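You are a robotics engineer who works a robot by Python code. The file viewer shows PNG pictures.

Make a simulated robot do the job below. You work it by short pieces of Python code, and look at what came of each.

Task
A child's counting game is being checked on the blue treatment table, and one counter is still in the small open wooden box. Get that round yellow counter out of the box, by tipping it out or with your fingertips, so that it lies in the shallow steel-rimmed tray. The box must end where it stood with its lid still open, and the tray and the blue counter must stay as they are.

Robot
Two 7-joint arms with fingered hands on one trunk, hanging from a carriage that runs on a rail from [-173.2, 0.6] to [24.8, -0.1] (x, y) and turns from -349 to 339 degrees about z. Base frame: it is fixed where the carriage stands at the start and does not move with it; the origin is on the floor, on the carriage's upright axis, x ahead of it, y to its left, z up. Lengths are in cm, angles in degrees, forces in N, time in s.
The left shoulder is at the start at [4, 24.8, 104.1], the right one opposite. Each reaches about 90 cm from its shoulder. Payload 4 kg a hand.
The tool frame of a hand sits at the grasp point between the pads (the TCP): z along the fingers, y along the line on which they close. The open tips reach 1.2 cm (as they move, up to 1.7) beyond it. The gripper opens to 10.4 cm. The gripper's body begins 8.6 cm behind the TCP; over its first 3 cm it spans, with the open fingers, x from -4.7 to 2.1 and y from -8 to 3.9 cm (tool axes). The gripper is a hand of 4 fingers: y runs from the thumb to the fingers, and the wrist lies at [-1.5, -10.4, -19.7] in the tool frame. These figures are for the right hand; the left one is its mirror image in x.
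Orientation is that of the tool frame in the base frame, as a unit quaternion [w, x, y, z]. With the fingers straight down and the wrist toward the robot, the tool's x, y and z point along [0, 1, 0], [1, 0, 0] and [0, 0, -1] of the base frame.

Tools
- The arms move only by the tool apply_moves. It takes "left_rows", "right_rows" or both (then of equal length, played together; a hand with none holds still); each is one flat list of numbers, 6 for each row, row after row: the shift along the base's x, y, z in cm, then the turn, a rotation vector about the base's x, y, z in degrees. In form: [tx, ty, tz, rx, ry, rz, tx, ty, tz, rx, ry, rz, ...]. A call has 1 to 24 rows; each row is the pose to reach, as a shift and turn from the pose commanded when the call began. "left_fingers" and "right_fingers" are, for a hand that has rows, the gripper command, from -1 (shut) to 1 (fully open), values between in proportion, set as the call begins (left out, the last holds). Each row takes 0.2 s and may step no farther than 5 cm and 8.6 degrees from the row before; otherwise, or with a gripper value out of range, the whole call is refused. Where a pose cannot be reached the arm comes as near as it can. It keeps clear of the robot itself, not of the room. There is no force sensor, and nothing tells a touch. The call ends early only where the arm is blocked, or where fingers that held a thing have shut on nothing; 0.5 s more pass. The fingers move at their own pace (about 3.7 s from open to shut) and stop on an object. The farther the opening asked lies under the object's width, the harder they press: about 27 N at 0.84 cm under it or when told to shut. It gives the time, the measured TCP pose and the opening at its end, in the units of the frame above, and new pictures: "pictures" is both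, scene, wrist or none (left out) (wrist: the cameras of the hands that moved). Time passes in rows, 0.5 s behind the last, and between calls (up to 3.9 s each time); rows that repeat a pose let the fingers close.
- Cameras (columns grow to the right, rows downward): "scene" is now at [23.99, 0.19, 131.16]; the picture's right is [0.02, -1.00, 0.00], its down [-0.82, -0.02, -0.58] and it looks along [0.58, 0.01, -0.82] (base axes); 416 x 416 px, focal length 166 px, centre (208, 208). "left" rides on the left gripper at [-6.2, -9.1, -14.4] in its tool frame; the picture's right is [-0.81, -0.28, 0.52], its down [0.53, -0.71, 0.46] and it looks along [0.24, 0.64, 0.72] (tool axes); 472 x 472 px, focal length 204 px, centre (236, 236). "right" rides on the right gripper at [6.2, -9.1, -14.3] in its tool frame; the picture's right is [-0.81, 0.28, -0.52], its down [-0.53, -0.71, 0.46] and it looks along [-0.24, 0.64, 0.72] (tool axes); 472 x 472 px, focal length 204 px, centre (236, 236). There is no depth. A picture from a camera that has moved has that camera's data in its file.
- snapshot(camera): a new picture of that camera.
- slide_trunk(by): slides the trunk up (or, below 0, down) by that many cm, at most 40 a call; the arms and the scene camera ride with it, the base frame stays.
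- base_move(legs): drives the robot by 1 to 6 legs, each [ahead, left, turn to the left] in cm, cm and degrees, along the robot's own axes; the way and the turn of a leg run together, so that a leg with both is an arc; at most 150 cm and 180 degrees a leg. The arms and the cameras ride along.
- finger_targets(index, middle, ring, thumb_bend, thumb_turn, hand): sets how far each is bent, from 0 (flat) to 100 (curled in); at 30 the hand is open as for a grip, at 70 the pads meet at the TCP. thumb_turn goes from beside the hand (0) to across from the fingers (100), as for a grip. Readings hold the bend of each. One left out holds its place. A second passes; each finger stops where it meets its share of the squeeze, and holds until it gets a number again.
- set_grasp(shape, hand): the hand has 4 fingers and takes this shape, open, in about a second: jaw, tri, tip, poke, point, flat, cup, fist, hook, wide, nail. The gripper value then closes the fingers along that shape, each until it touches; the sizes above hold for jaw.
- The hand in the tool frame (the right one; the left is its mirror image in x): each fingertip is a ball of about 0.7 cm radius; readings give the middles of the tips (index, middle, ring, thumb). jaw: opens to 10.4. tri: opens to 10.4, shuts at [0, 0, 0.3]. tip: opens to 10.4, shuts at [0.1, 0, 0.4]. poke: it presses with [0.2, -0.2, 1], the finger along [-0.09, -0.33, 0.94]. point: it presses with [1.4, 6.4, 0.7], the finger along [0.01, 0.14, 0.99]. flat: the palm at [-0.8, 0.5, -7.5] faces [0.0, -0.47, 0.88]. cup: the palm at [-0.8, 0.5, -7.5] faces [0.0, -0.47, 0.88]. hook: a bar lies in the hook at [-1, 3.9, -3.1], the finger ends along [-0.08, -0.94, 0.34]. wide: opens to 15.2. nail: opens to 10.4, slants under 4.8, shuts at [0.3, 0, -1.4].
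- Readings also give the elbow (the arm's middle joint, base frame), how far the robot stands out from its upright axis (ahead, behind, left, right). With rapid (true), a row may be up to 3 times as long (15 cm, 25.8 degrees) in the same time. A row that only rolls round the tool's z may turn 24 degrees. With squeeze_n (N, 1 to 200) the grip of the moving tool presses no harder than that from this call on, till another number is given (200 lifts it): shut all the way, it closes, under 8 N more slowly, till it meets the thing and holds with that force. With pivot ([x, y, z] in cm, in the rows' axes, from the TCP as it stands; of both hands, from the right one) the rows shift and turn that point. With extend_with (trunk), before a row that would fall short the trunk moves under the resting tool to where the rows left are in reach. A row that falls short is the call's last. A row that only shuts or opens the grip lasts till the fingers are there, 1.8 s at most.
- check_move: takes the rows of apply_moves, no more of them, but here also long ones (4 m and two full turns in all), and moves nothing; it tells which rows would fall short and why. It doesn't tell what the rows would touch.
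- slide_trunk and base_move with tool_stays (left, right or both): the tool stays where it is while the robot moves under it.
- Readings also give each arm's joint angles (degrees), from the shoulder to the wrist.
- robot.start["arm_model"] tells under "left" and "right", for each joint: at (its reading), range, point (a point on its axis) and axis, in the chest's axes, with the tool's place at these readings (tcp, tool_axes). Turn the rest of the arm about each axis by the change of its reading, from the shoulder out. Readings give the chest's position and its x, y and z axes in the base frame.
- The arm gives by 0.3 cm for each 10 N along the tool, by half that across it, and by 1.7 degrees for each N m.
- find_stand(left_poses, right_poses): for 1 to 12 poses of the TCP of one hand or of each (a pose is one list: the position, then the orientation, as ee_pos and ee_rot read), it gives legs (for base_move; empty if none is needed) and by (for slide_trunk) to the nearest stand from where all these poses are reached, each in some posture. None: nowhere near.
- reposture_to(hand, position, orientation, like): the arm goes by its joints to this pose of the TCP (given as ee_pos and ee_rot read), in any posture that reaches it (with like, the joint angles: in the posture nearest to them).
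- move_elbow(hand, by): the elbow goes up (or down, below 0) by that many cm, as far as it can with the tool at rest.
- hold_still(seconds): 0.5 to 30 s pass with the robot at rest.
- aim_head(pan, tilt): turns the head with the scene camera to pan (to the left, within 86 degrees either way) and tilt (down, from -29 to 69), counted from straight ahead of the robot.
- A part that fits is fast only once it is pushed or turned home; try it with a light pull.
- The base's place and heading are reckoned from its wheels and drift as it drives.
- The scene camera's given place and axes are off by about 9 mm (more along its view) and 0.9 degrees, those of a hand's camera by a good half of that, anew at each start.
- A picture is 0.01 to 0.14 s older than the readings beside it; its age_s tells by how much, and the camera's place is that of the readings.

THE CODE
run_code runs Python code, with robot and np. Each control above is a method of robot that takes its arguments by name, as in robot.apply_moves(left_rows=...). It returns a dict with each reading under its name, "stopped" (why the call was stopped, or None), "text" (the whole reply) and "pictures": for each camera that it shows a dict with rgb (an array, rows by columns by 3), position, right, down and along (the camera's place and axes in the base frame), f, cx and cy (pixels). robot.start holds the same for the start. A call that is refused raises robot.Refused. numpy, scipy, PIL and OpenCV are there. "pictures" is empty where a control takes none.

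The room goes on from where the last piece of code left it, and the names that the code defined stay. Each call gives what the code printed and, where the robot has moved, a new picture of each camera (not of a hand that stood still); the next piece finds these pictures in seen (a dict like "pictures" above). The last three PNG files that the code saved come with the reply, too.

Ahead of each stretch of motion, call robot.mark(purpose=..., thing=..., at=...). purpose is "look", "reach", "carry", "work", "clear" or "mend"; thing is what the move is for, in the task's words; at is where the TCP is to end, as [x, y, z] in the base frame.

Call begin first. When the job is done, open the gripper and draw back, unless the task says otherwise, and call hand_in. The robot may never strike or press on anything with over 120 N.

Request:
begin()

```text
The code runs in /workdir/runs/start0.
time: 0.0
left_ee_pos: [44.2, 12.55, 82.05]
left_ee_rot: [0.0, 0.707, 0.707, 0.0]
left_grip_width: 10.36
left_shape: jaw
left_bend: [30.0, 30.0, 30.0, 30.0, 97.0]
left_fingertips: [[-0.62, 5.79, 0.32], [1.16, 5.91, 0.39], [2.84, 5.99, -0.01], [0.02, -5.82, 0.2]]
left_joint angles: [17.5, 6.6, -23.3, 134.9, -2.1, -114.4, 23.2]
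left_elbow: [16.21, 27.2, 74.02]
right_ee_pos: [41.88, -32.42, 80.93]
right_ee_rot: [0.0, 0.707, 0.707, 0.001]
right_grip_width: 10.36
right_shape: jaw
right_bend: [30.0, 30.0, 30.0, 30.0, 97.0]
right_fingertips: [[0.62, 5.8, 0.26], [-1.17, 5.84, 0.43], [-2.77, 5.94, -0.03], [0.01, -5.9, 0.16]]
right_joint angles: [-7.0, 57.6, 9.8, 139.6, 46.0, -85.3, 35.8]
right_elbow: [5.01, -52.54, 86.9]
trunk travel left (down, up): [-24.3, 52.0]
robot x, y, heading: [-0.16, 0.38, 0.1]
stands out: [51.8, 9.4, 34.3, 60.8]
chest position: [-0.05, 0.03, 104.29]
chest axes: [[1.0, 0.0, 0.0], [0.0, 1.0, 0.0], [0.0, 0.0, 1.0]]
head pan, tilt: [1.4, 54.6]
at 0 s; pictures: scene, right, left
```

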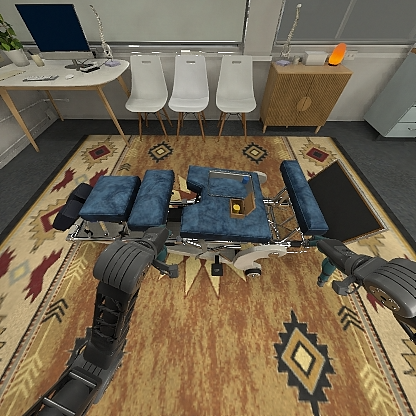

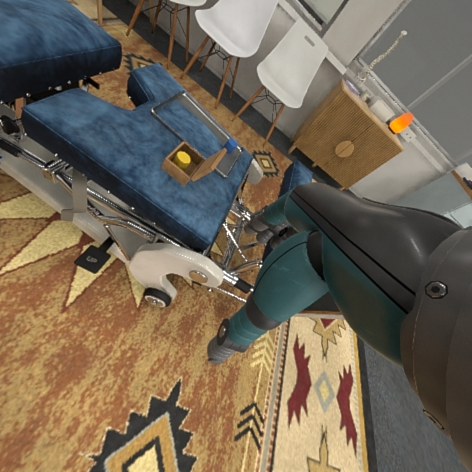

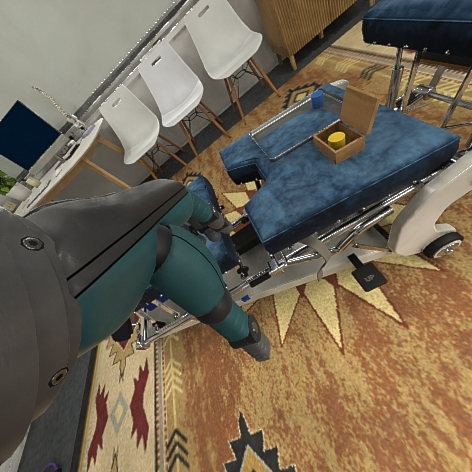

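```python
from PIL import Image
import cv2
S=robot.start
print(S.keys())
P0=S['pictures']
for k,v in P0.items():
    print(k,{a:(np.round(b,3) if a!='rgb' else b.shape) for a,b in v.items()})
def crop(p,x0,y0,x1,y1,s,name,grid=True):
    im=Image.fromarray(np.asarray(p['rgb']).astype(np.uint8)).crop((x0,y0,x1,y1)).resize(((x1-x0)*s,(y1-y0)*s),Image.BICUBIC)
    a=np.array(im)
    if grid:
        st=10 if (x1-x0)<=160 else 20
        for x in range((x0//st+1)*st,x1,st):
            X=int((x-x0+0.5)*s); cv2.line(a,(X,0),(X,8),(255,255,255),1); cv2.putText(a,str(x),(X-12,20),cv2.FONT_HERSHEY_SIMPLEX,0.4,(255,255,255),1)
        for y in range((y0//st+1)*st,y1,st):
            Y=int((y-y0+0.5)*s); cv2.line(a,(0,Y),(8,Y),(255,255,255),1); cv2.putText(a,str(y),(10,Y+4),cv2.FONT_HERSHEY_SIMPLEX,0.4,(255,255,255),1)
    Image.fromarray(a).save(name)
crop(P0['scene'],175,150,285,260,9,'a.png')
crop(P0['right'],140,80,260,200,8,'b.png')
crop(P0['left'],240,65,400,185,6,'c.png')
print(S['arm_model'])
```

```text
dict_keys(['stopped', 'text', 'time', 'left_ee_pos', 'left_ee_rot', 'left_grip_width', 'left_shape', 'left_bend', 'left_fingertips', 'left_joint angles', 'left_elbow', 'right_ee_pos', 'right_ee_rot', 'right_grip_width', 'right_shape', 'right_bend', 'right_fingertips', 'right_joint angles', 'right_elbow', 'trunk travel left (down, up)', 'robot x, y, heading', 'stands out', 'chest position', 'chest axes', 'head pan, tilt', 'pictures', 'arm_model'])
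scene {'position': array([ 23.99,   0.19, 131.16]), 'right': array([ 0.024, -1.   ,  0.   ]), 'down': array([-0.815, -0.019, -0.579]), 'along': array([ 0.579,  0.014, -0.815]), 'f': np.float64(166.5), 'cx': np.float64(208.0), 'cy': np.float64(208.0), 'age_s': np.float64(0.055), 'rgb': (416, 416, 3)}
right {'position': array([ 32.79, -26.16,  95.31]), 'right': array([ 0.276, -0.81 ,  0.517]), 'down': array([-0.713, -0.533, -0.456]), 'along': array([ 0.645, -0.243, -0.725]), 'f': np.float64(203.5), 'cx': np.float64(236.0), 'cy': np.float64(236.0), 'age_s': np.float64(0.035), 'rgb': (472, 472, 3)}
left {'position': array([35.03,  6.44, 96.6 ]), 'right': array([-0.275, -0.81 , -0.518]), 'down': array([-0.713,  0.533, -0.455]), 'along': array([ 0.644,  0.244, -0.725]), 'f': np.float64(203.5), 'cx': np.float64(236.0), 'cy': np.float64(236.0), 'age_s': np.float64(0.029), 'rgb': (472, 472, 3)}
{'left': {'at': [17.52, 6.55, -23.3, 134.87, -2.08, -114.42, 23.23], 'range': [[-66.0, 170.0], [-23.0, 147.0], [-147.0, 147.0], [2.0, 144.0], [-164.0, 164.0], [-115.0, 115.0], [-172.0, 172.0]], 'point': [[4.0, 17.65, 0.0], [4.0, 24.83, 0.0], [6.91, 25.94, -9.22], [16.44, 27.32, -30.02], [23.74, 22.68, -22.2], [33.76, 14.1, -2.27], [37.07, 14.1, -6.66]], 'axis': [[0.0, -1.0, 0.0], [0.9536, 0.0, 0.301], [-0.299, -0.1141, 0.9474], [-0.3457, -0.9124, -0.219], [-0.4194, 0.359, -0.8338], [-0.315, -0.919, -0.2372], [-0.6018, 0.0002, 0.7986]], 'slides': [False, False, False, False, False, False, False], 'tcp': [44.2, 12.59, -22.0], 'tool_axes': [[0.0, 1.0, -0.0002], [1.0, 0.0, 0.0], [0.0, -0.0002, -1.0]]}, 'right': {'at': [-7.01, 57.56, 9.82, 139.62, 46.0, -85.26, 35.8], 'range': [[-66.0, 170.0], [-23.0, 147.0], [-147.0, 147.0], [2.0, 144.0], [-164.0, 164.0], [-115.0, 115.0], [-172.0, 172.0]], 'point':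 [[4.0, -17.65, 0.0], [4.0, -24.83, 0.0], [3.36, -33.04, -5.18], [4.93, -52.49, -17.21], [14.95, -47.82, -13.49], [31.56, -33.87, -3.44], [34.87, -33.87, -7.84]], 'axis': [[0.0, -1.0, 0.0], [-0.9925, 0.0, 0.1221], [-0.0655, -0.8439, -0.5324], [-0.0677, -0.5286, 0.8462], [0.6949, 0.5836, 0.4202], [0.468, -0.8106, 0.352], [0.6016, 0.0004, -0.7988]], 'slides': [False, False, False, False, False, False, False], 'tcp': [42.0, -32.37, -23.17], 'tool_axes': [[-0.0008, 1.0, -0.0001], [1.0, 0.0008, -0.0003], [-0.0003, -0.0001, -1.0]]}}
at 0 s; pictures: a.png, b.png, c.png
```

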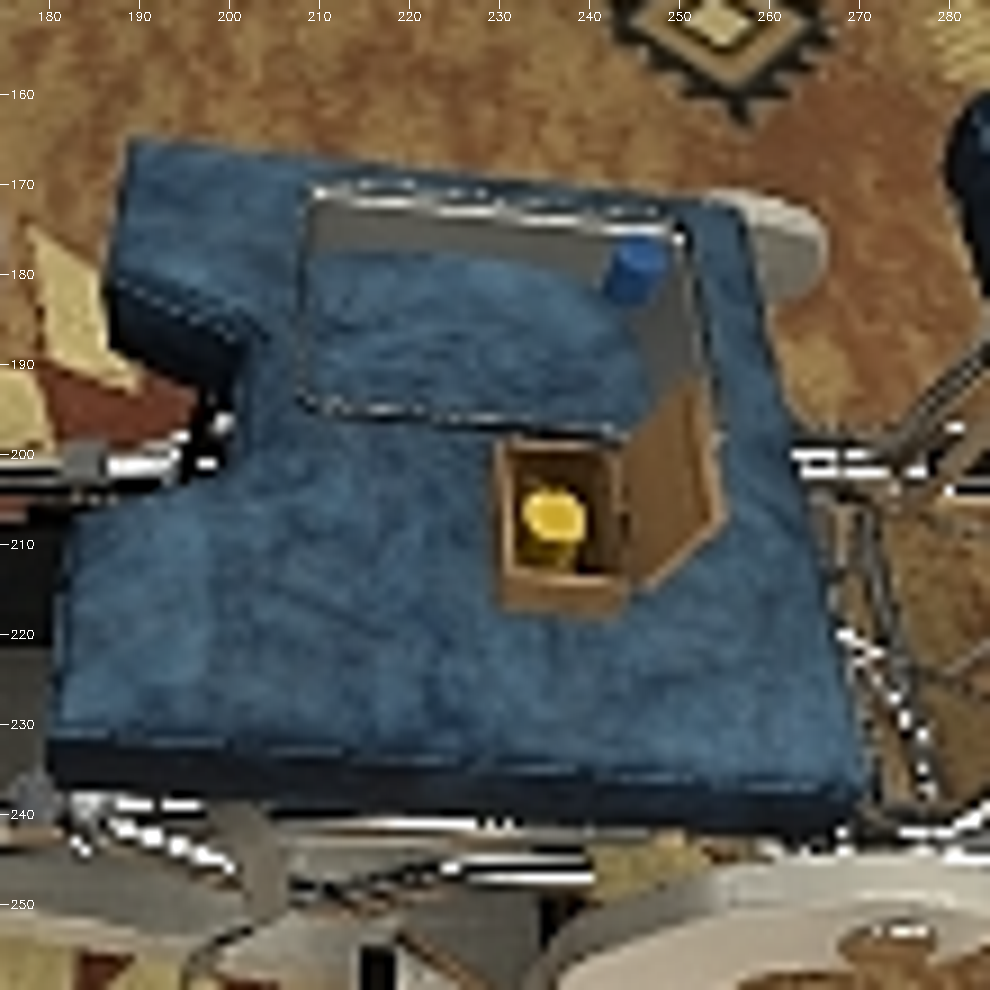

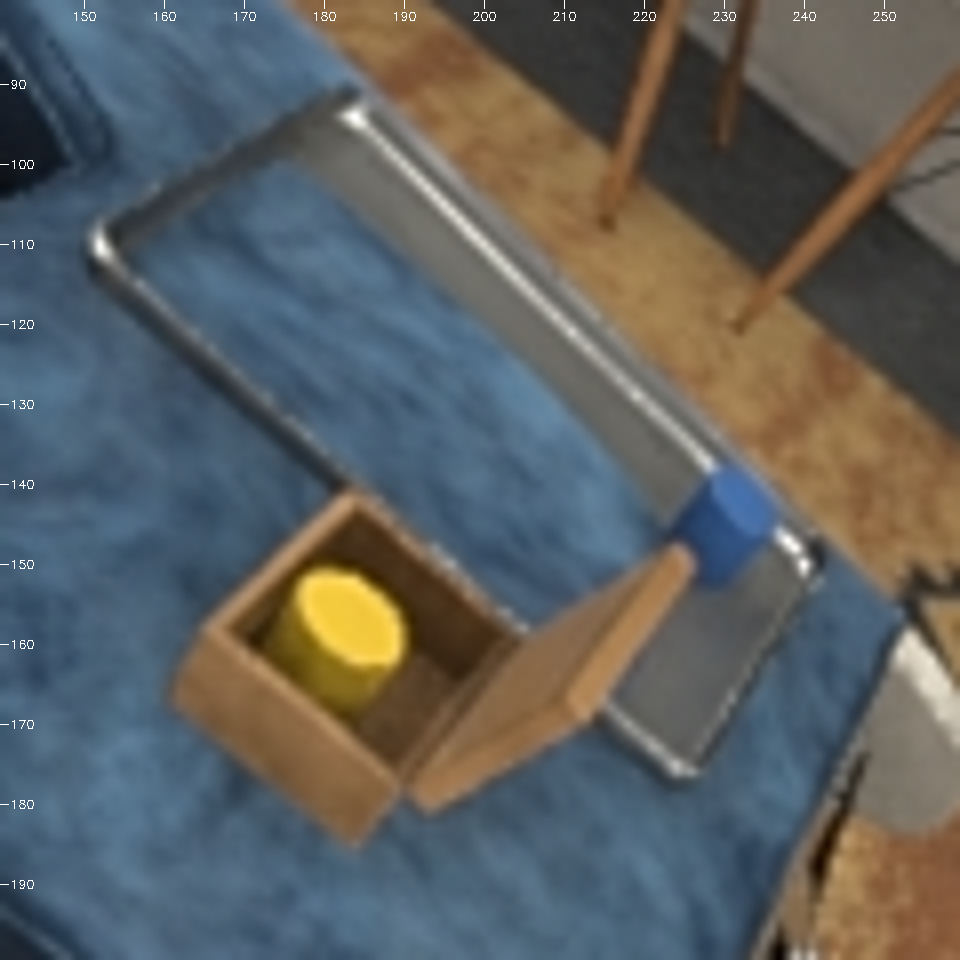

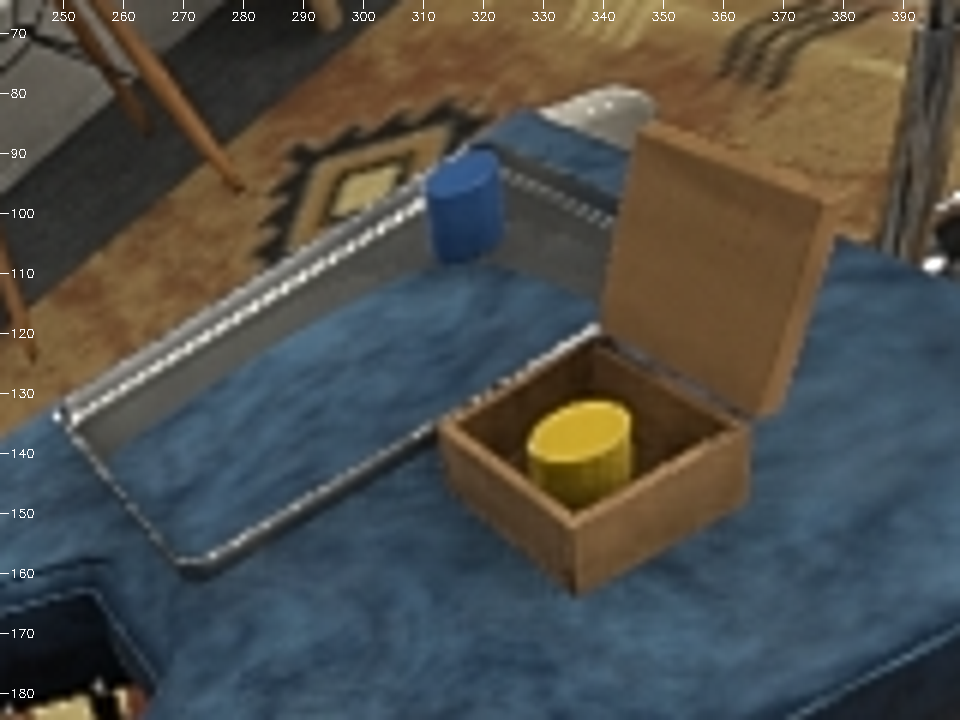

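```python
crop(P0['scene'],222,185,262,225,24,'a.png')
crop(P0['right'],155,130,240,195,12,'b.png')
crop(P0['left'],300,80,385,170,11,'c.png')
```

```text
at 0 s; pictures: a.png, b.png, c.png
```

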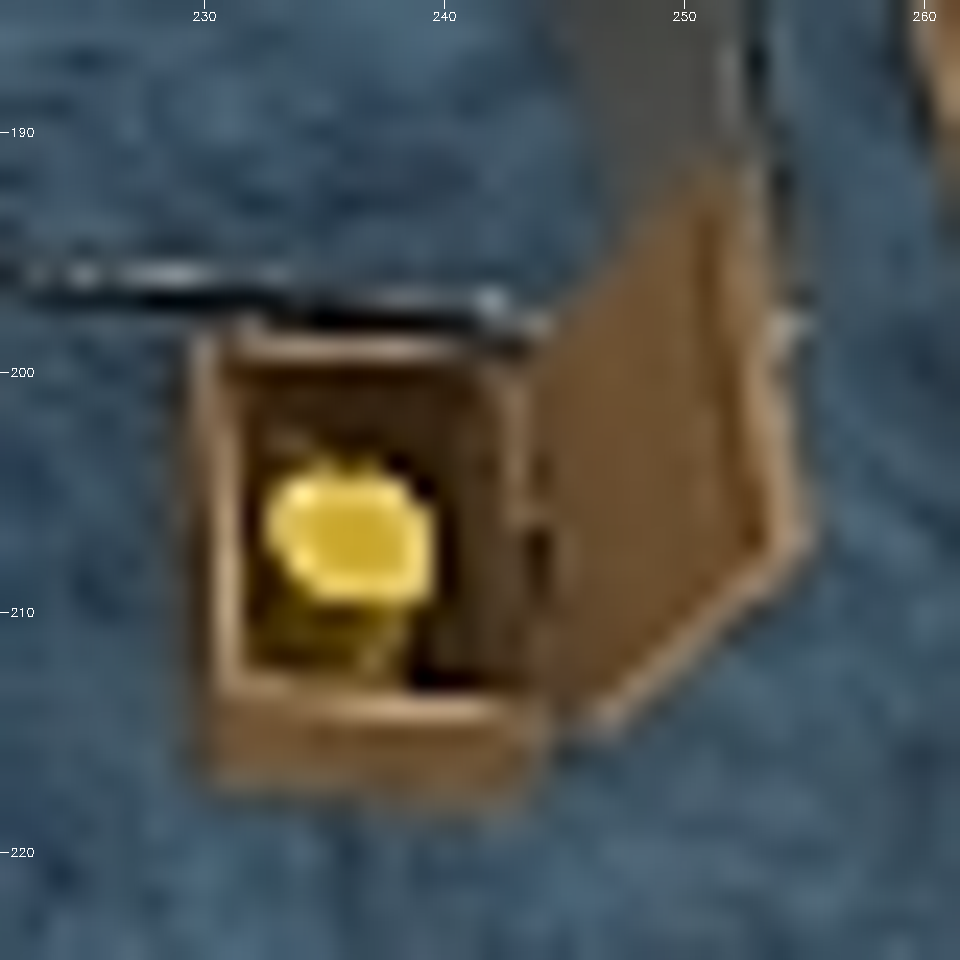

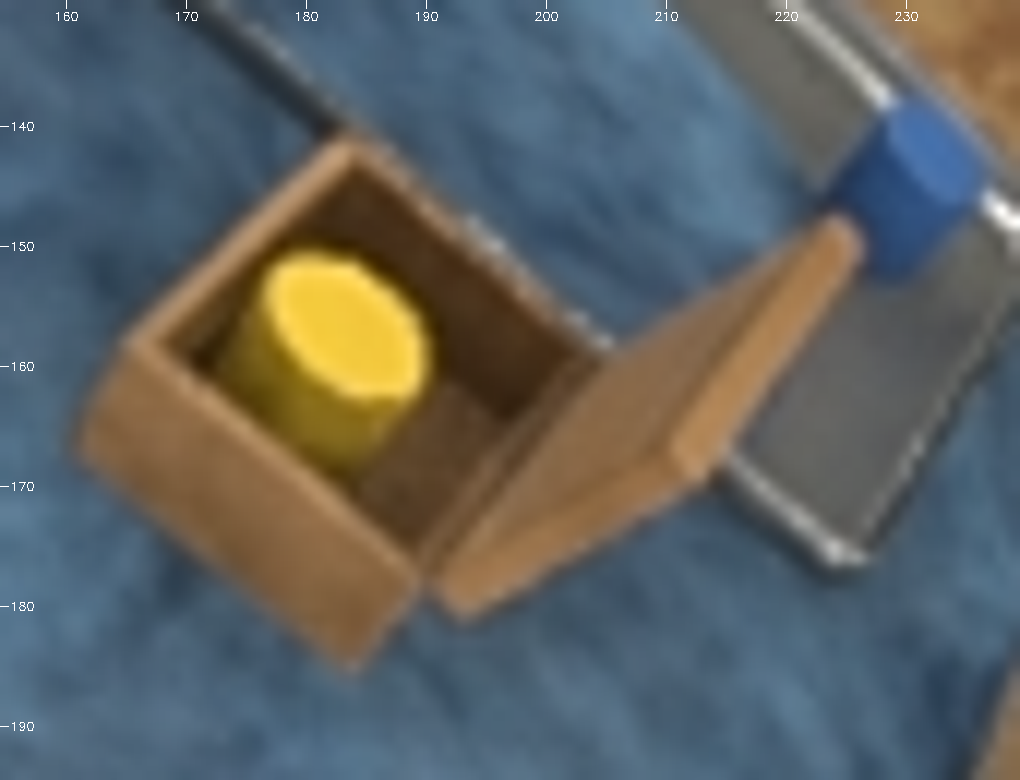

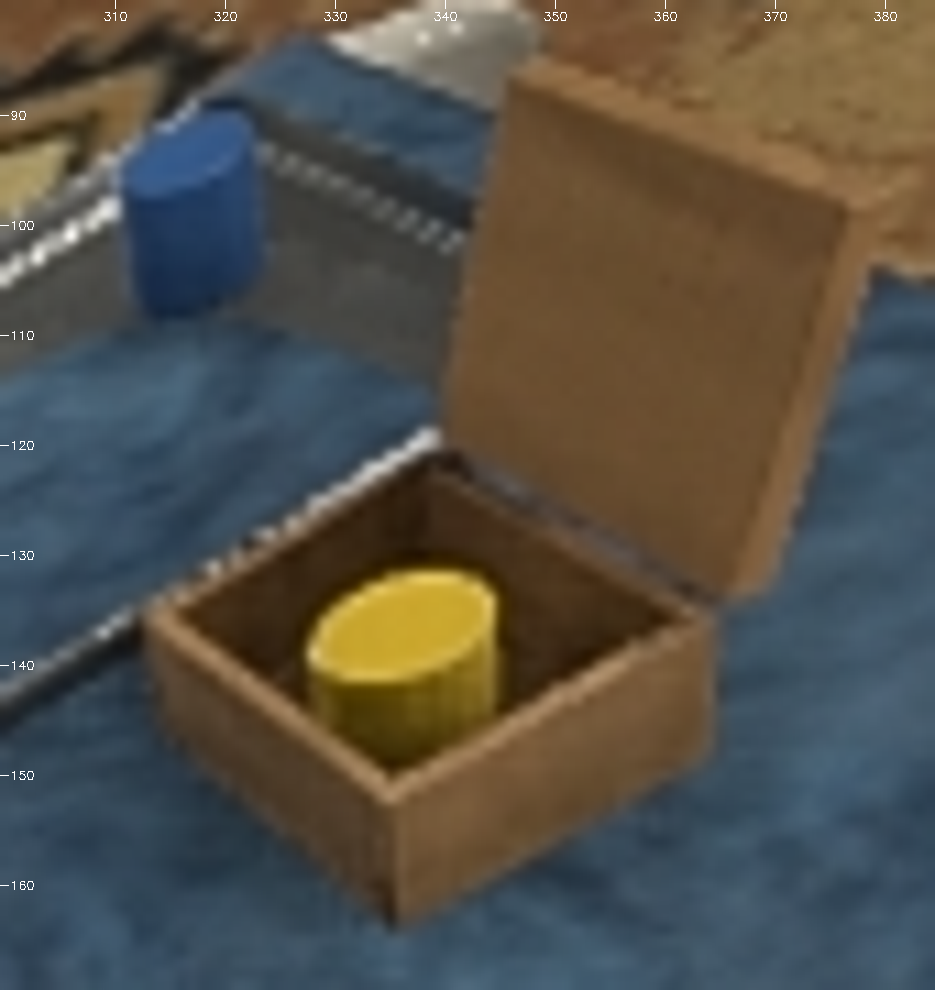

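```python
def ray(p,uv):
    d=np.array(p['along'])+np.array(p['right'])*(uv[0]-p['cx'])/p['f']+np.array(p['down'])*(uv[1]-p['cy'])/p['f']
    return np.array(p['position'],float),d/np.linalg.norm(d)
def proj(p,X):
    d=np.array(X,float)-np.array(p['position'])
    z=d@np.array(p['along'])
    return np.stack([p['cx']+p['f']*(d@np.array(p['right']))/z,p['cy']+p['f']*(d@np.array(p['down']))/z],-1)
def tri(obs):
    A=np.zeros((3,3));b=np.zeros(3)
    for p,uv in obs:
        o,d=ray(p,uv);M=np.eye(3)-np.outer(d,d);A+=M;b+=M@o
    X=np.linalg.solve(A,b)
    return X,[np.round(proj(p,X)-np.array(uv),1) for p,uv in obs]
def onz(p,uv,z):
    o,d=ray(p,uv);return o+d*(z-o[2])/d[2]
cs=lambda X,Y:(222+X/24,185+Y/24)
cr=lambda X,Y:(155+X/12,130+Y/12)
cl=lambda X,Y:(300+X/11,80+Y/11)
cs2=lambda X,Y:(175+X/9,150+Y/9)
cr2=lambda X,Y:(140+X/8,80+Y/8)
cl2=lambda X,Y:(240+X/6,65+Y/6)
pts={
'ytop':(cs(350,538),cr(346,326),cl(403,626)),
'NL':(cs(212,705),cr(125,345),cl(392,803)),
'FL':(cs(195,330),cr(350,128),cl(142,612)),
'NR':(cs(545,725),cr(422,592),cl(716,615)),
'FR':(cs(525,345),cr(612,355),cl(432,448)),
'NLb':(cs(200,795),cr(75,448),cl(396,932)),
'NRb':(cs(520,820),cr(352,678),cl(712,752)),
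'lidN':(cs(775,545),cr(672,450),cl(848,208)),
'lidF':(cs(705,175),cr(830,212),cl(508,80)),
'btop':(cs2(640,255),cr(935,152),cl(187,155)),
'tFL':(cs2(312,186),cr2(348,98),cl2(58,412)),
'tNL':(cs2(302,403),cr2(95,243),cl2(192,568)),
'tFR':(cs2(688,228),cr2(820,552),cl2(480,145)),
}
for k,v in pts.items():
    X,e=tri([(P0[c],u) for c,u in zip(['scene','right','left'],v)])
    X2,e2=tri([(P0[c],u) for c,u in zip(['right','left'],v[1:])])
    print(k,X.round(2),e,X2.round(2),e2)
```

```text
ytop [ 79.53 -15.47  56.57] [array([ 1.9, -2.6]), array([-5.7,  0.6]), array([1.3, 1.1])] [ 81.77 -16.22  55.63] [array([-0.8,  1. ]), array([-0.6, -1.3])]
NL [ 75.31 -12.29  56.  ] [array([ 2.3, -2.8]), array([-6.3,  0.5]), array([0.9, 1.9])] [ 77.28 -13.03  55.21] [array([-0.7,  0.9]), array([-0.5, -1.1])]
FL [ 85.77 -12.31  56.48] [array([ 2. , -2.6]), array([-5.8,  0.5]), array([1.3, 1. ])] [ 88.52 -13.    55.39] [array([-0.8,  1.1]), array([-0.6, -1.3])]
NR [ 75.54 -20.07  54.92] [array([ 2.3, -2.6]), array([-5.7,  0.3]), array([1.1, 1.9])] [ 77.61 -21.07  53.97] [array([-0.6,  0.8]), array([-0.5, -1. ])]
FR [ 86.15 -20.29  55.34] [array([ 1.6, -2.2]), array([-5.2,  1. ]), array([ 1.3, -0.1])] [ 88.72 -21.16  54.22] [array([-1.1,  1.4]), array([-0.7, -1.9])]
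NLb [ 75.41 -12.07  52.27] [array([ 1.6, -3. ]), array([-6. ,  1.3]), array([1.8, 1.1])] [ 77.66 -12.61  51.18] [array([-0.9,  1.2]), array([-0.7, -1.4])]
NRb [ 75.21 -19.75  51.56] [array([ 1.7, -2.8]), array([-5.4,  0.9]), array([1.9, 1.3])] [ 77.41 -20.6   50.41] [array([-0.7,  0.9]), array([-0.5, -1.1])]
lidN [ 75.19 -23.24  62.54] [array([ 1.8, -2.7]), array([-5.8,  0.4]), array([2.7, 1.1])] [ 77.51 -24.24  61.61] [array([-0.6,  0.8]), array([-0.4, -1.1])]
lidF [ 85.13 -22.93  63.04] [array([ 1.8, -2.5]), array([-5.8,  0.4]), array([2.5, 0.1])] [ 88.19 -24.02  61.94] [array([-0.9,  1.2]), array([-0.6, -1.6])]
btop [103.09 -23.67  55.9 ] [array([ 2. , -2.2]), array([-5.3,  0.3]), array([ 1.4, -0.1])] [107.37 -25.05  54.29] [array([-1. ,  1.3]), array([-0.6, -1.7])]
tFL [1.1035e+02 9.0000e-02 5.5530e+01] [array([ 1.5, -2.3]), array([-5.,  0.]), array([1.3, 0.5])] [1.1494e+02 5.0000e-02 5.3980e+01] [array([-0.6,  1. ]), array([-0.5, -0.9])]
tNL [89.5   0.14 55.44] [array([ 2.1, -2.7]), array([-6.5,  0.6]), array([0.6, 1. ])] [92.32 -0.17 54.4 ] [array([-1. ,  1.4]), array([-0.7, -1.4])]
tFR [109.1  -28.05  53.06] [array([ 1.3, -2.2]), array([-4.7,  0.4]), array([ 2.4, -0.7])] [114.53 -29.62  50.87] [array([-0.9,  1.1]), array([-0.6, -1.6])]
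at 0 s; pictures: none, as the robot has not moved
```

```python
def rect(p,z,x0,x1,y0,y1,res):
    xs=np.arange(x1,x0,-res);ys=np.arange(y1,y0,-res)
    X,Y=np.meshgrid(xs,ys,indexing='ij')
    Z=z(X,Y) if callable(z) else np.full_like(X,z)
    W=np.stack([X,Y,Z],-1)
    uv=proj(p,W)-0.5
    zz=(W-np.array(p['position']))@np.array(p['along'])
    uv[zz<1]=-100
    return cv2.remap(np.asarray(p['rgb']).astype(np.uint8),uv[...,0].astype(np.float32),uv[...,1].astype(np.float32),cv2.INTER_CUBIC),W
ims=[]
for c in ['scene','right','left']:
    im,W=rect(P0[c],0.5,-30,260,-150,150,0.5);ims.append(im)
Image.fromarray(np.hstack(ims)).save('a.png')
```

```text
at 0 s; pictures: a.png
```

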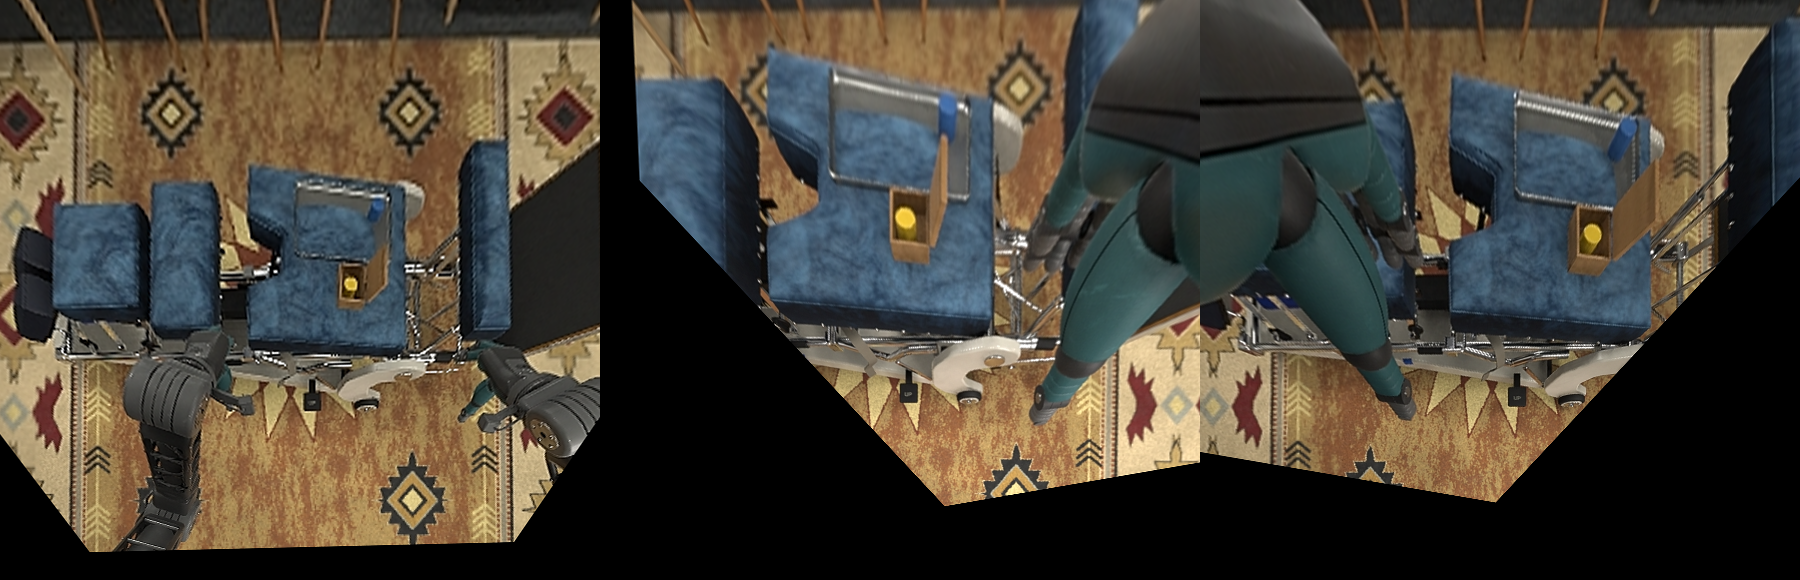

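```python
from scipy.spatial.transform import Rotation as Rot
from scipy.optimize import least_squares
def gray(im):
    g=cv2.cvtColor(im,cv2.COLOR_RGB2GRAY).astype(np.float32)
    return cv2.GaussianBlur(g,(0,0),1.2)
def match(imA,imB,W,h=14,r=14,step=14,thr=0.85,minstd=4):
    A=gray(imA);B=gray(imB);out=[]
    for i in range(h+r,A.shape[0]-h-r,step):
        for j in range(h+r,A.shape[1]-h-r,step):
            t=A[i-h:i+h+1,j-h:j+h+1]
            if t.std()<minstd or (imA[i-h:i+h+1,j-h:j+h+1].sum(-1)==0).sum()>3: continue
            s=B[i-h-r:i+h+r+1,j-h-r:j+h+r+1]
            m=cv2.matchTemplate(s,t,cv2.TM_CCOEFF_NORMED)
            a,b=np.unravel_index(m.argmax(),m.shape)
            if m[a,b]<thr or a in(0,2*r) or b in (0,2*r): continue
            H=np.array([[m[a+1,b]-2*m[a,b]+m[a-1,b],(m[a+1,b+1]+m[a-1,b-1]-m[a+1,b-1]-m[a-1,b+1])/4],[0,m[a,b+1]-2*m[a,b]+m[a,b-1]]]);H[1,0]=H[0,1]
            if np.linalg.eigvalsh(-H).min()<0.012: continue
            d=-np.linalg.solve(H,[(m[a+1,b]-m[a-1,b])/2,(m[a,b+1]-m[a,b-1])/2])
            out.append((i,j,i+a-r+d[0],j+b-r+d[1],m[a,b]))
    return np.array(out)
def Wat(W,i,j):
    return np.array([cv2.getRectSubPix(W[...,k].astype(np.float32),(1,1),(float(j),float(i)))[0,0] for k in range(3)],float)
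names=['scene','right','left']
fl=[]
vis=[i.copy() for i in ims]
for a,b in [(0,1),(0,2),(1,2)]:
    M=match(ims[a],ims[b],W)
    print(a,b,len(M),np.median(M[:,2:4]-M[:,:2],0))
    for i,j,i2,j2,s in M:
        pa=ims[a][int(i)-14:int(i)+15,int(j)-14:int(j)+15].astype(int)
        if ((pa[...,2]>pa[...,0]+5).mean()>0.03): continue
        fl.append((a,proj(P0[names[a]],Wat(W,i,j)),b,proj(P0[names[b]],Wat(W,i2,j2))))
        cv2.line(vis[b],(int(j2),int(i2)),(int(j2+3*(j-j2)),int(i2+3*(i-i2))),(0,255,0) if a==0 else (255,0,255),1);cv2.circle(vis[b],(int(j2),int(i2)),2,(0,255,255),-1)
Image.fromarray(np.hstack(vis)).save('a.png')
def adj(p,x):
    q=dict(p);R=np.array([p['right'],p['down'],p['along']]).T
    R2=R@Rot.from_rotvec(np.radians(x[3:6])).as_matrix()
    q['position']=np.array(p['position'])+R@x[:3];q['right'],q['down'],q['along']=R2.T
    return q
def trires(obs):
    A=np.zeros((3,3));b=np.zeros(3)
    for p,uv in obs:
        o,d=ray(p,uv);M=np.eye(3)-np.outer(d,d);A+=M;b+=M@o
    X=np.linalg.solve(A,b)
    return np.concatenate([proj(p,X)-np.array(uv) for p,uv in obs])
def res(x):
    C=[adj(P0[n],x[6*k:6*k+6]) for k,n in enumerate(names)]
    r=[]
    for a,ua,b,ub in fl:
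        r.append((proj(C[b],onz(C[a],ua,x[18]))-ub)/0.6)
    for k,v in pts.items():
        r.append(trires(list(zip(C,v)))/0.5)
    r.append(x[:6]/np.array([.6,.6,.9,.55,.55,.55]));r.append(x[6:12]/np.array([.35,.35,.5,.35,.35,.35]));r.append(x[12:18]/np.array([.35,.35,.5,.35,.35,.35]));r.append([(x[18]-0.5)/0.5])
    return np.concatenate(r)
sol=least_squares(res,np.r_[np.zeros(18),0.5],loss='soft_l1',f_scale=2)
print(sol.x.round(2),np.median(np.abs(sol.fun)),np.sqrt((sol.fun**2).mean()))
cal={n:sol.x[6*k:6*k+6] for k,n in enumerate(names)}
C0={n:adj(P0[n],cal[n]) for n in names}
G={}
for k,v in pts.items():
    X,e=tri([(C0[c],u) for c,u in zip(names,v)]);G[k]=X
    print(k,X.round(2),e)
```

```text
0 1 71 [-6.98107106  3.89341082]
0 2 209 [-9.48603567  2.07540081]
1 2 21 [ 3.03223479 -2.04619738]
[ 1.05 -1.52  0.19  0.27  0.04  0.23 -0.29 -0.05 -0.36 -0.46 -0.78 -0.12
  0.12  0.15 -0.   -0.02 -0.02  0.06  0.42] 0.20580143404364057 1.3374178749205998
ytop [ 80.4  -15.66  56.05] [array([0. , 0.1]), array([ 0.1, -0.1]), array([-0.2,  0.1])]
NL [ 75.98 -12.42  55.66] [array([0.4, 0. ]), array([-0.2, -0.4]), array([-0.5,  0.6])]
FL [ 86.82 -12.47  55.88] [array([ 0.1, -0. ]), array([-0.1, -0.1]), array([-0.1,  0.2])]
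NR [ 76.38 -20.32  54.35] [array([0.5, 0.1]), array([-0.1, -0.6]), array([-0.6,  0.8])]
FR [ 87.37 -20.6   54.54] [array([-0.2,  0.2]), array([0.2, 0.4]), array([-0.4, -0.6])]
NLb [ 76.01 -12.18  51.95] [array([-0.2, -0.2]), array([-0.1,  0.2]), array([ 0.5, -0.2])]
NRb [ 75.96 -19.96  51.03] [array([-0.1, -0.1]), array([ 0.1, -0.2]), array([0.3, 0.3])]
lidN [ 76.22 -23.6   61.92] [array([-0.1, -0.1]), array([ 0.1, -0.1]), array([0.3, 0.2])]
lidF [ 86.53 -23.35  62.25] [array([-0.1, -0.1]), array([-0.2,  0.2]), array([ 0.3, -0.2])]
btop [105.17 -24.17  54.67] [array([ 0.2, -0.1]), array([-0.4,  0.1]), array([-0.2,  0. ])]
tFL [111.97   0.12  54.72] [array([-0.3, -0. ]), array([ 0.3, -0.3]), array([0.5, 0.1])]
tNL [90.41  0.13 54.99] [array([ 0.3, -0.1]), array([-0.4,  0.2]), array([-0.3,  0. ])]
tFR [111.5  -28.7   51.58] [array([-0.4, -0.2]), array([-0. ,  0.2]), array([ 0.8, -0.3])]
at 0 s; pictures: a.png
```

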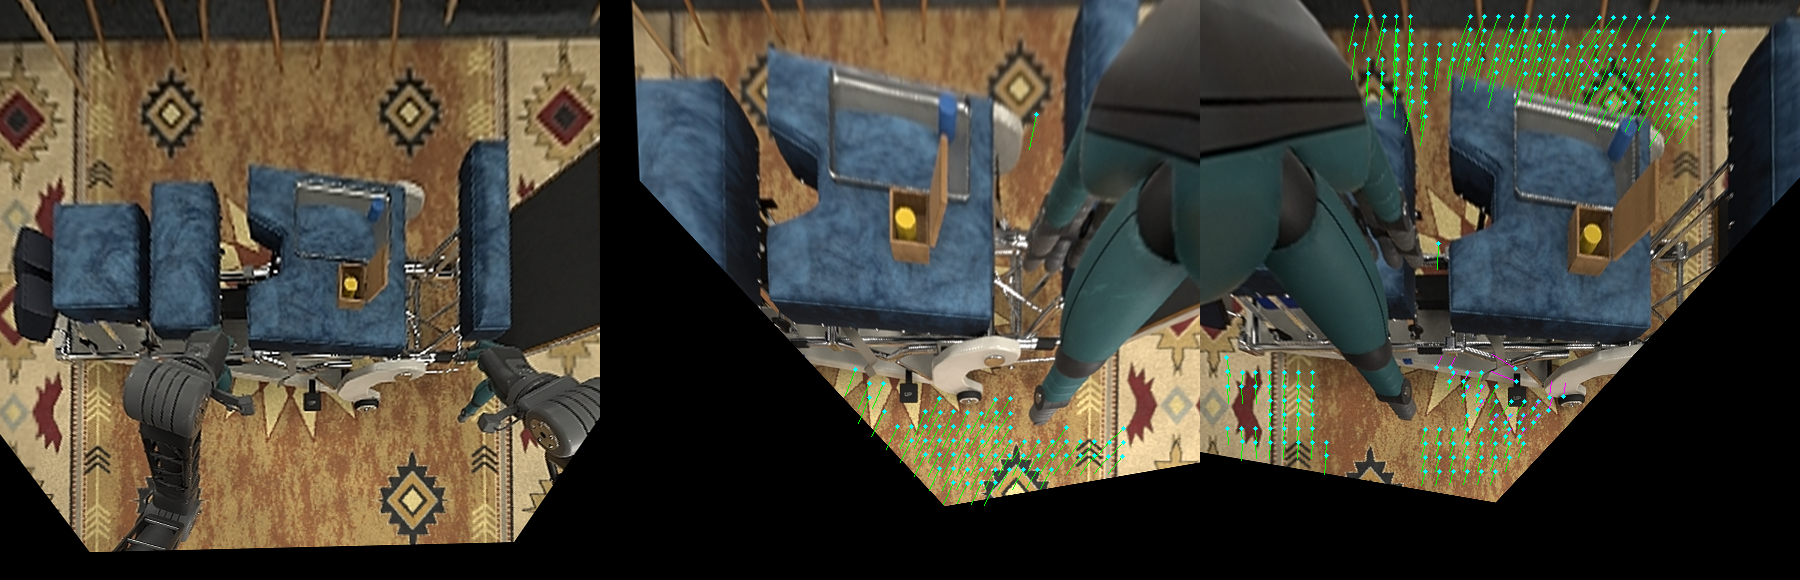

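```python
tilt=np.radians(6.3)
nrm=np.array([0,-np.sin(tilt),np.cos(tilt)])
def plane(P): return lambda X,Y: P[2]+(Y-P[1])*np.tan(tilt)
def gridrect(p,z,x0,x1,y0,y1,res,st=2):
    im,W=rect(p,z,x0,x1,y0,y1,res)
    for x in range(int(np.ceil(x0/st))*st,int(x1),st):
        i=int((x1-x)/res);cv2.line(im,(0,i),(8,i),(255,255,255),1);cv2.putText(im,str(x),(10,i+4),cv2.FONT_HERSHEY_SIMPLEX,0.4,(255,255,255),1)
        for y in range(int(np.ceil(y0/st))*st,int(y1),st):
            cv2.circle(im,(int((y1-y)/res),i),1,(0,255,0),-1)
    for y in range(int(np.ceil(y0/st))*st,int(y1),st):
        j=int((y1-y)/res);cv2.line(im,(j,0),(j,8),(255,255,255),1);cv2.putText(im,str(y),(j-12,20),cv2.FONT_HERSHEY_SIMPLEX,0.4,(255,255,255),1)
    return im
Image.fromarray(np.hstack([gridrect(C0[n],plane(G['ytop']),72,90,-24,-9,1/36) for n in names])).save('a.png')
Image.fromarray(np.hstack([gridrect(C0[n],plane(G['tNL']),85,117,-33,4,1/15,4) for n in names])).save('b.png')
Rdown=Rot.from_matrix(np.array([[0,1,0],[1,0,0],[0,0,-1]]).T)
def q(R):
    x=R.as_quat();return [float(x[3]),float(x[0]),float(x[1]),float(x[2])]
def Rq(w): return Rot.from_quat([w[1],w[2],w[3],w[0]])
Rg=Rot.from_rotvec([tilt,0,0])*Rdown
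print(Rg.as_matrix().round(3),nrm)
poses=[[80.4,-16.5,64]+q(Rg),[80.4,-15.5,54.8]+q(Rg),[98,-13,62]+q(Rg),[98,-12,55]+q(Rg)]
print(robot.find_stand(left_poses=poses))
print(robot.find_stand(right_poses=poses))
```

```text
[[ 0.     1.     0.   ]
 [ 0.994  0.     0.11 ]
 [ 0.11   0.    -0.994]] [ 0.         -0.10973431  0.99396096]
{'stopped': None, 'text': 'legs: [[24.48, -0.08, 0.0], [0.0, 0.0, -60.0]]\nby: 0.0', 'legs': [[24.48, -0.08, 0.0], [0.0, 0.0, -60.0]], 'by': 0.0, 'pictures': {}}
{'stopped': None, 'text': 'legs: [[24.48, -0.08, 0.0], [0.0, 0.0, 15.0]]\nby: -20.0', 'legs': [[24.48, -0.08, 0.0], [0.0, 0.0, 15.0]], 'by': -20.0, 'pictures': {}}
at 0 s; pictures: scene, a.png, b.png
```

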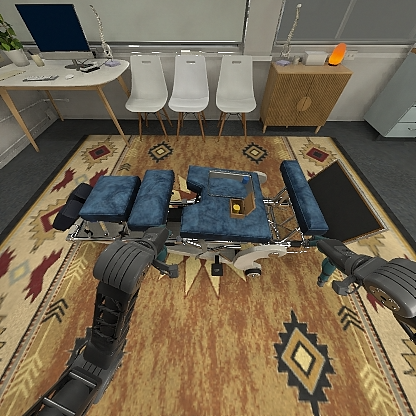

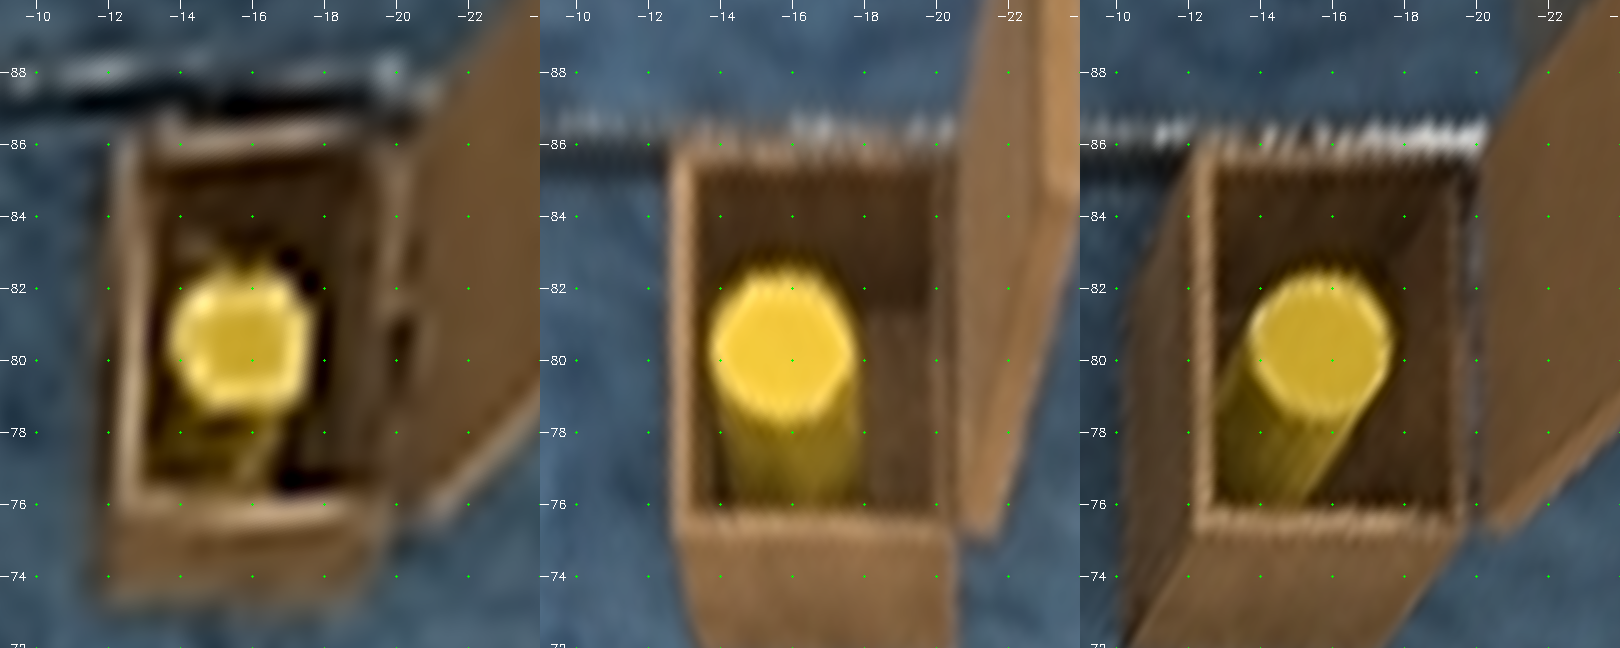

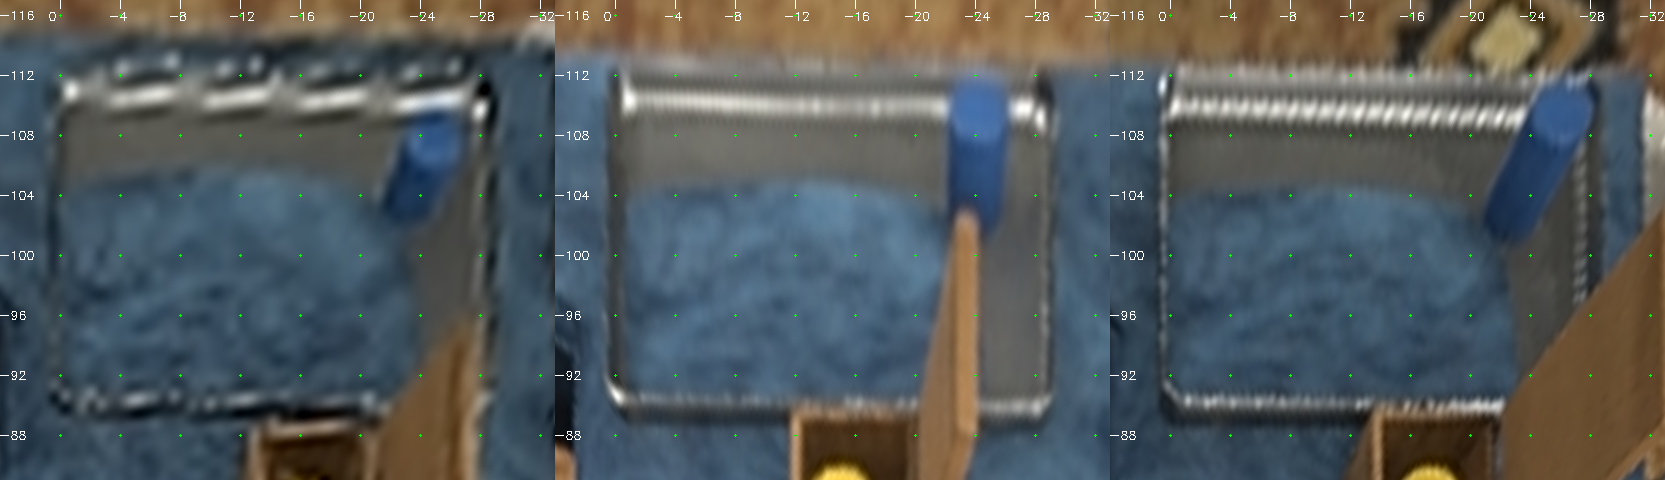

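```python
AM=S['arm_model']
def fk(side,qq):
    m=AM[side];R=np.eye(3);t=np.zeros(3);pts_=[]
    for a0,p,ax,a in zip(m['at'],m['point'],m['axis'],qq):
        p=np.array(p);ax=np.array(ax)/np.linalg.norm(ax)
        pts_.append(R@p+t)
        Rj=Rot.from_rotvec(ax*np.radians(a-a0)).as_matrix()
        t=R@(p-Rj@p)+t;R=R@Rj
    return R@np.array(m['tcp'])+t,R@np.array(m['tool_axes']).T,pts_
def ik(side,pos,R,bx,head,dz,q0=None):
    Rb=Rot.from_euler('z',head,degrees=True).as_matrix()
    p=Rb.T@(np.array(pos)-np.array([bx,0,104.2+dz]));Rt=Rb.T@R.as_matrix()
    m=AM[side];lo,hi=np.array(m['range']).T
    q0=np.array(m['at']) if q0 is None else q0
    def f(qq):
        a,b,_=fk(side,qq)
        return np.r_[a-p,Rot.from_matrix(b@Rt.T).as_rotvec()*57,(qq-q0)*0.003]
    s=least_squares(f,np.clip(q0,lo+1,hi-1),bounds=(lo,hi))
    return s.x,np.linalg.norm(s.fun[:6])
def Rtool(yaw): return Rot.from_rotvec([tilt,0,0])*Rot.from_euler('z',yaw,degrees=True)*Rdown
for head in [0,10,20,30]:
  for dz in [-5,-10,-15,-20]:
    o=[]
    for pos,yaw in [([80.4,-15.5,55.3],25),([97.5,-13.5,55],25)]:
        qq,e=ik('right',pos,Rtool(yaw),24.4,head,dz);o.append((qq.round(0).astype(int).tolist(),round(e,2)))
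    print(head,dz,o)
crop(P0['scene'],60,150,220,290,6,'a.png')
crop(P0['right'],0,0,180,180,5,'b.png')
```

```text
0 -5 [([16, 26, -26, 96, 34, -59, 3], np.float64(0.0)), ([47, 5, -21, 41, 37, -50, -20], np.float64(0.01))]
0 -10 [([19, 27, -25, 102, 36, -66, 6], np.float64(0.0)), ([47, 8, -23, 51, 37, -57, -14], np.float64(0.01))]
0 -15 [([22, 29, -24, 106, 38, -72, 8], np.float64(0.0)), ([49, 9, -24, 57, 37, -63, -10], np.float64(0.01))]
0 -20 [([27, 29, -24, 109, 40, -78, 11], np.float64(0.0)), ([51, 11, -24, 62, 37, -69, -8], np.float64(0.01))]
10 -5 [([5, 37, -18, 105, 36, -56, 10], np.float64(0.0)), ([36, 20, -19, 61, 39, -53, -11], np.float64(0.01))]
10 -10 [([7, 39, -16, 110, 38, -63, 13], np.float64(0.0)), ([37, 22, -20, 68, 39, -60, -7], np.float64(0.0))]
10 -15 [([10, 41, -15, 115, 40, -69, 15], np.float64(0.0)), ([39, 24, -19, 73, 39, -66, -4], np.float64(0.0))]
10 -20 [([15, 42, -13, 118, 43, -76, 17], np.float64(0.0)), ([42, 25, -19, 76, 40, -71, -1], np.float64(0.0))]
20 -5 [([-11, 46, -6, 112, 37, -51, 19], np.float64(0.0)), ([23, 32, -13, 74, 43, -53, -4], np.float64(0.0))]
20 -10 [([-11, 49, -2, 118, 40, -57, 21], np.float64(0.0)), ([24, 35, -12, 80, 43, -59, 0], np.float64(0.0))]
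20 -15 [([-10, 51, 2, 122, 43, -63, 22], np.float64(0.0)), ([27, 37, -12, 85, 44, -65, 3], np.float64(0.0))]
20 -20 [([-6, 53, 5, 126, 48, -70, 24], np.float64(0.0)), ([30, 38, -11, 88, 45, -71, 5], np.float64(0.0))]
30 -5 [([-32, 44, 14, 118, 37, -47, 20], np.float64(0.0)), ([7, 44, -3, 83, 47, -50, 3], np.float64(0.0))]
30 -10 [([-33, 43, 20, 124, 40, -55, 19], np.float64(0.0)), ([7, 47, -1, 89, 48, -56, 7], np.float64(0.0))]
30 -15 [([-31, 42, 26, 129, 44, -64, 18], np.float64(0.0)), ([8, 50, 1, 94, 50, -62, 9], np.float64(0.0))]
30 -20 [([-27, 43, 30, 132, 48, -73, 18], np.float64(0.0)), ([11, 52, 3, 97, 52, -67, 11], np.float64(0.0))]
at 0 s; pictures: a.png, b.png
```

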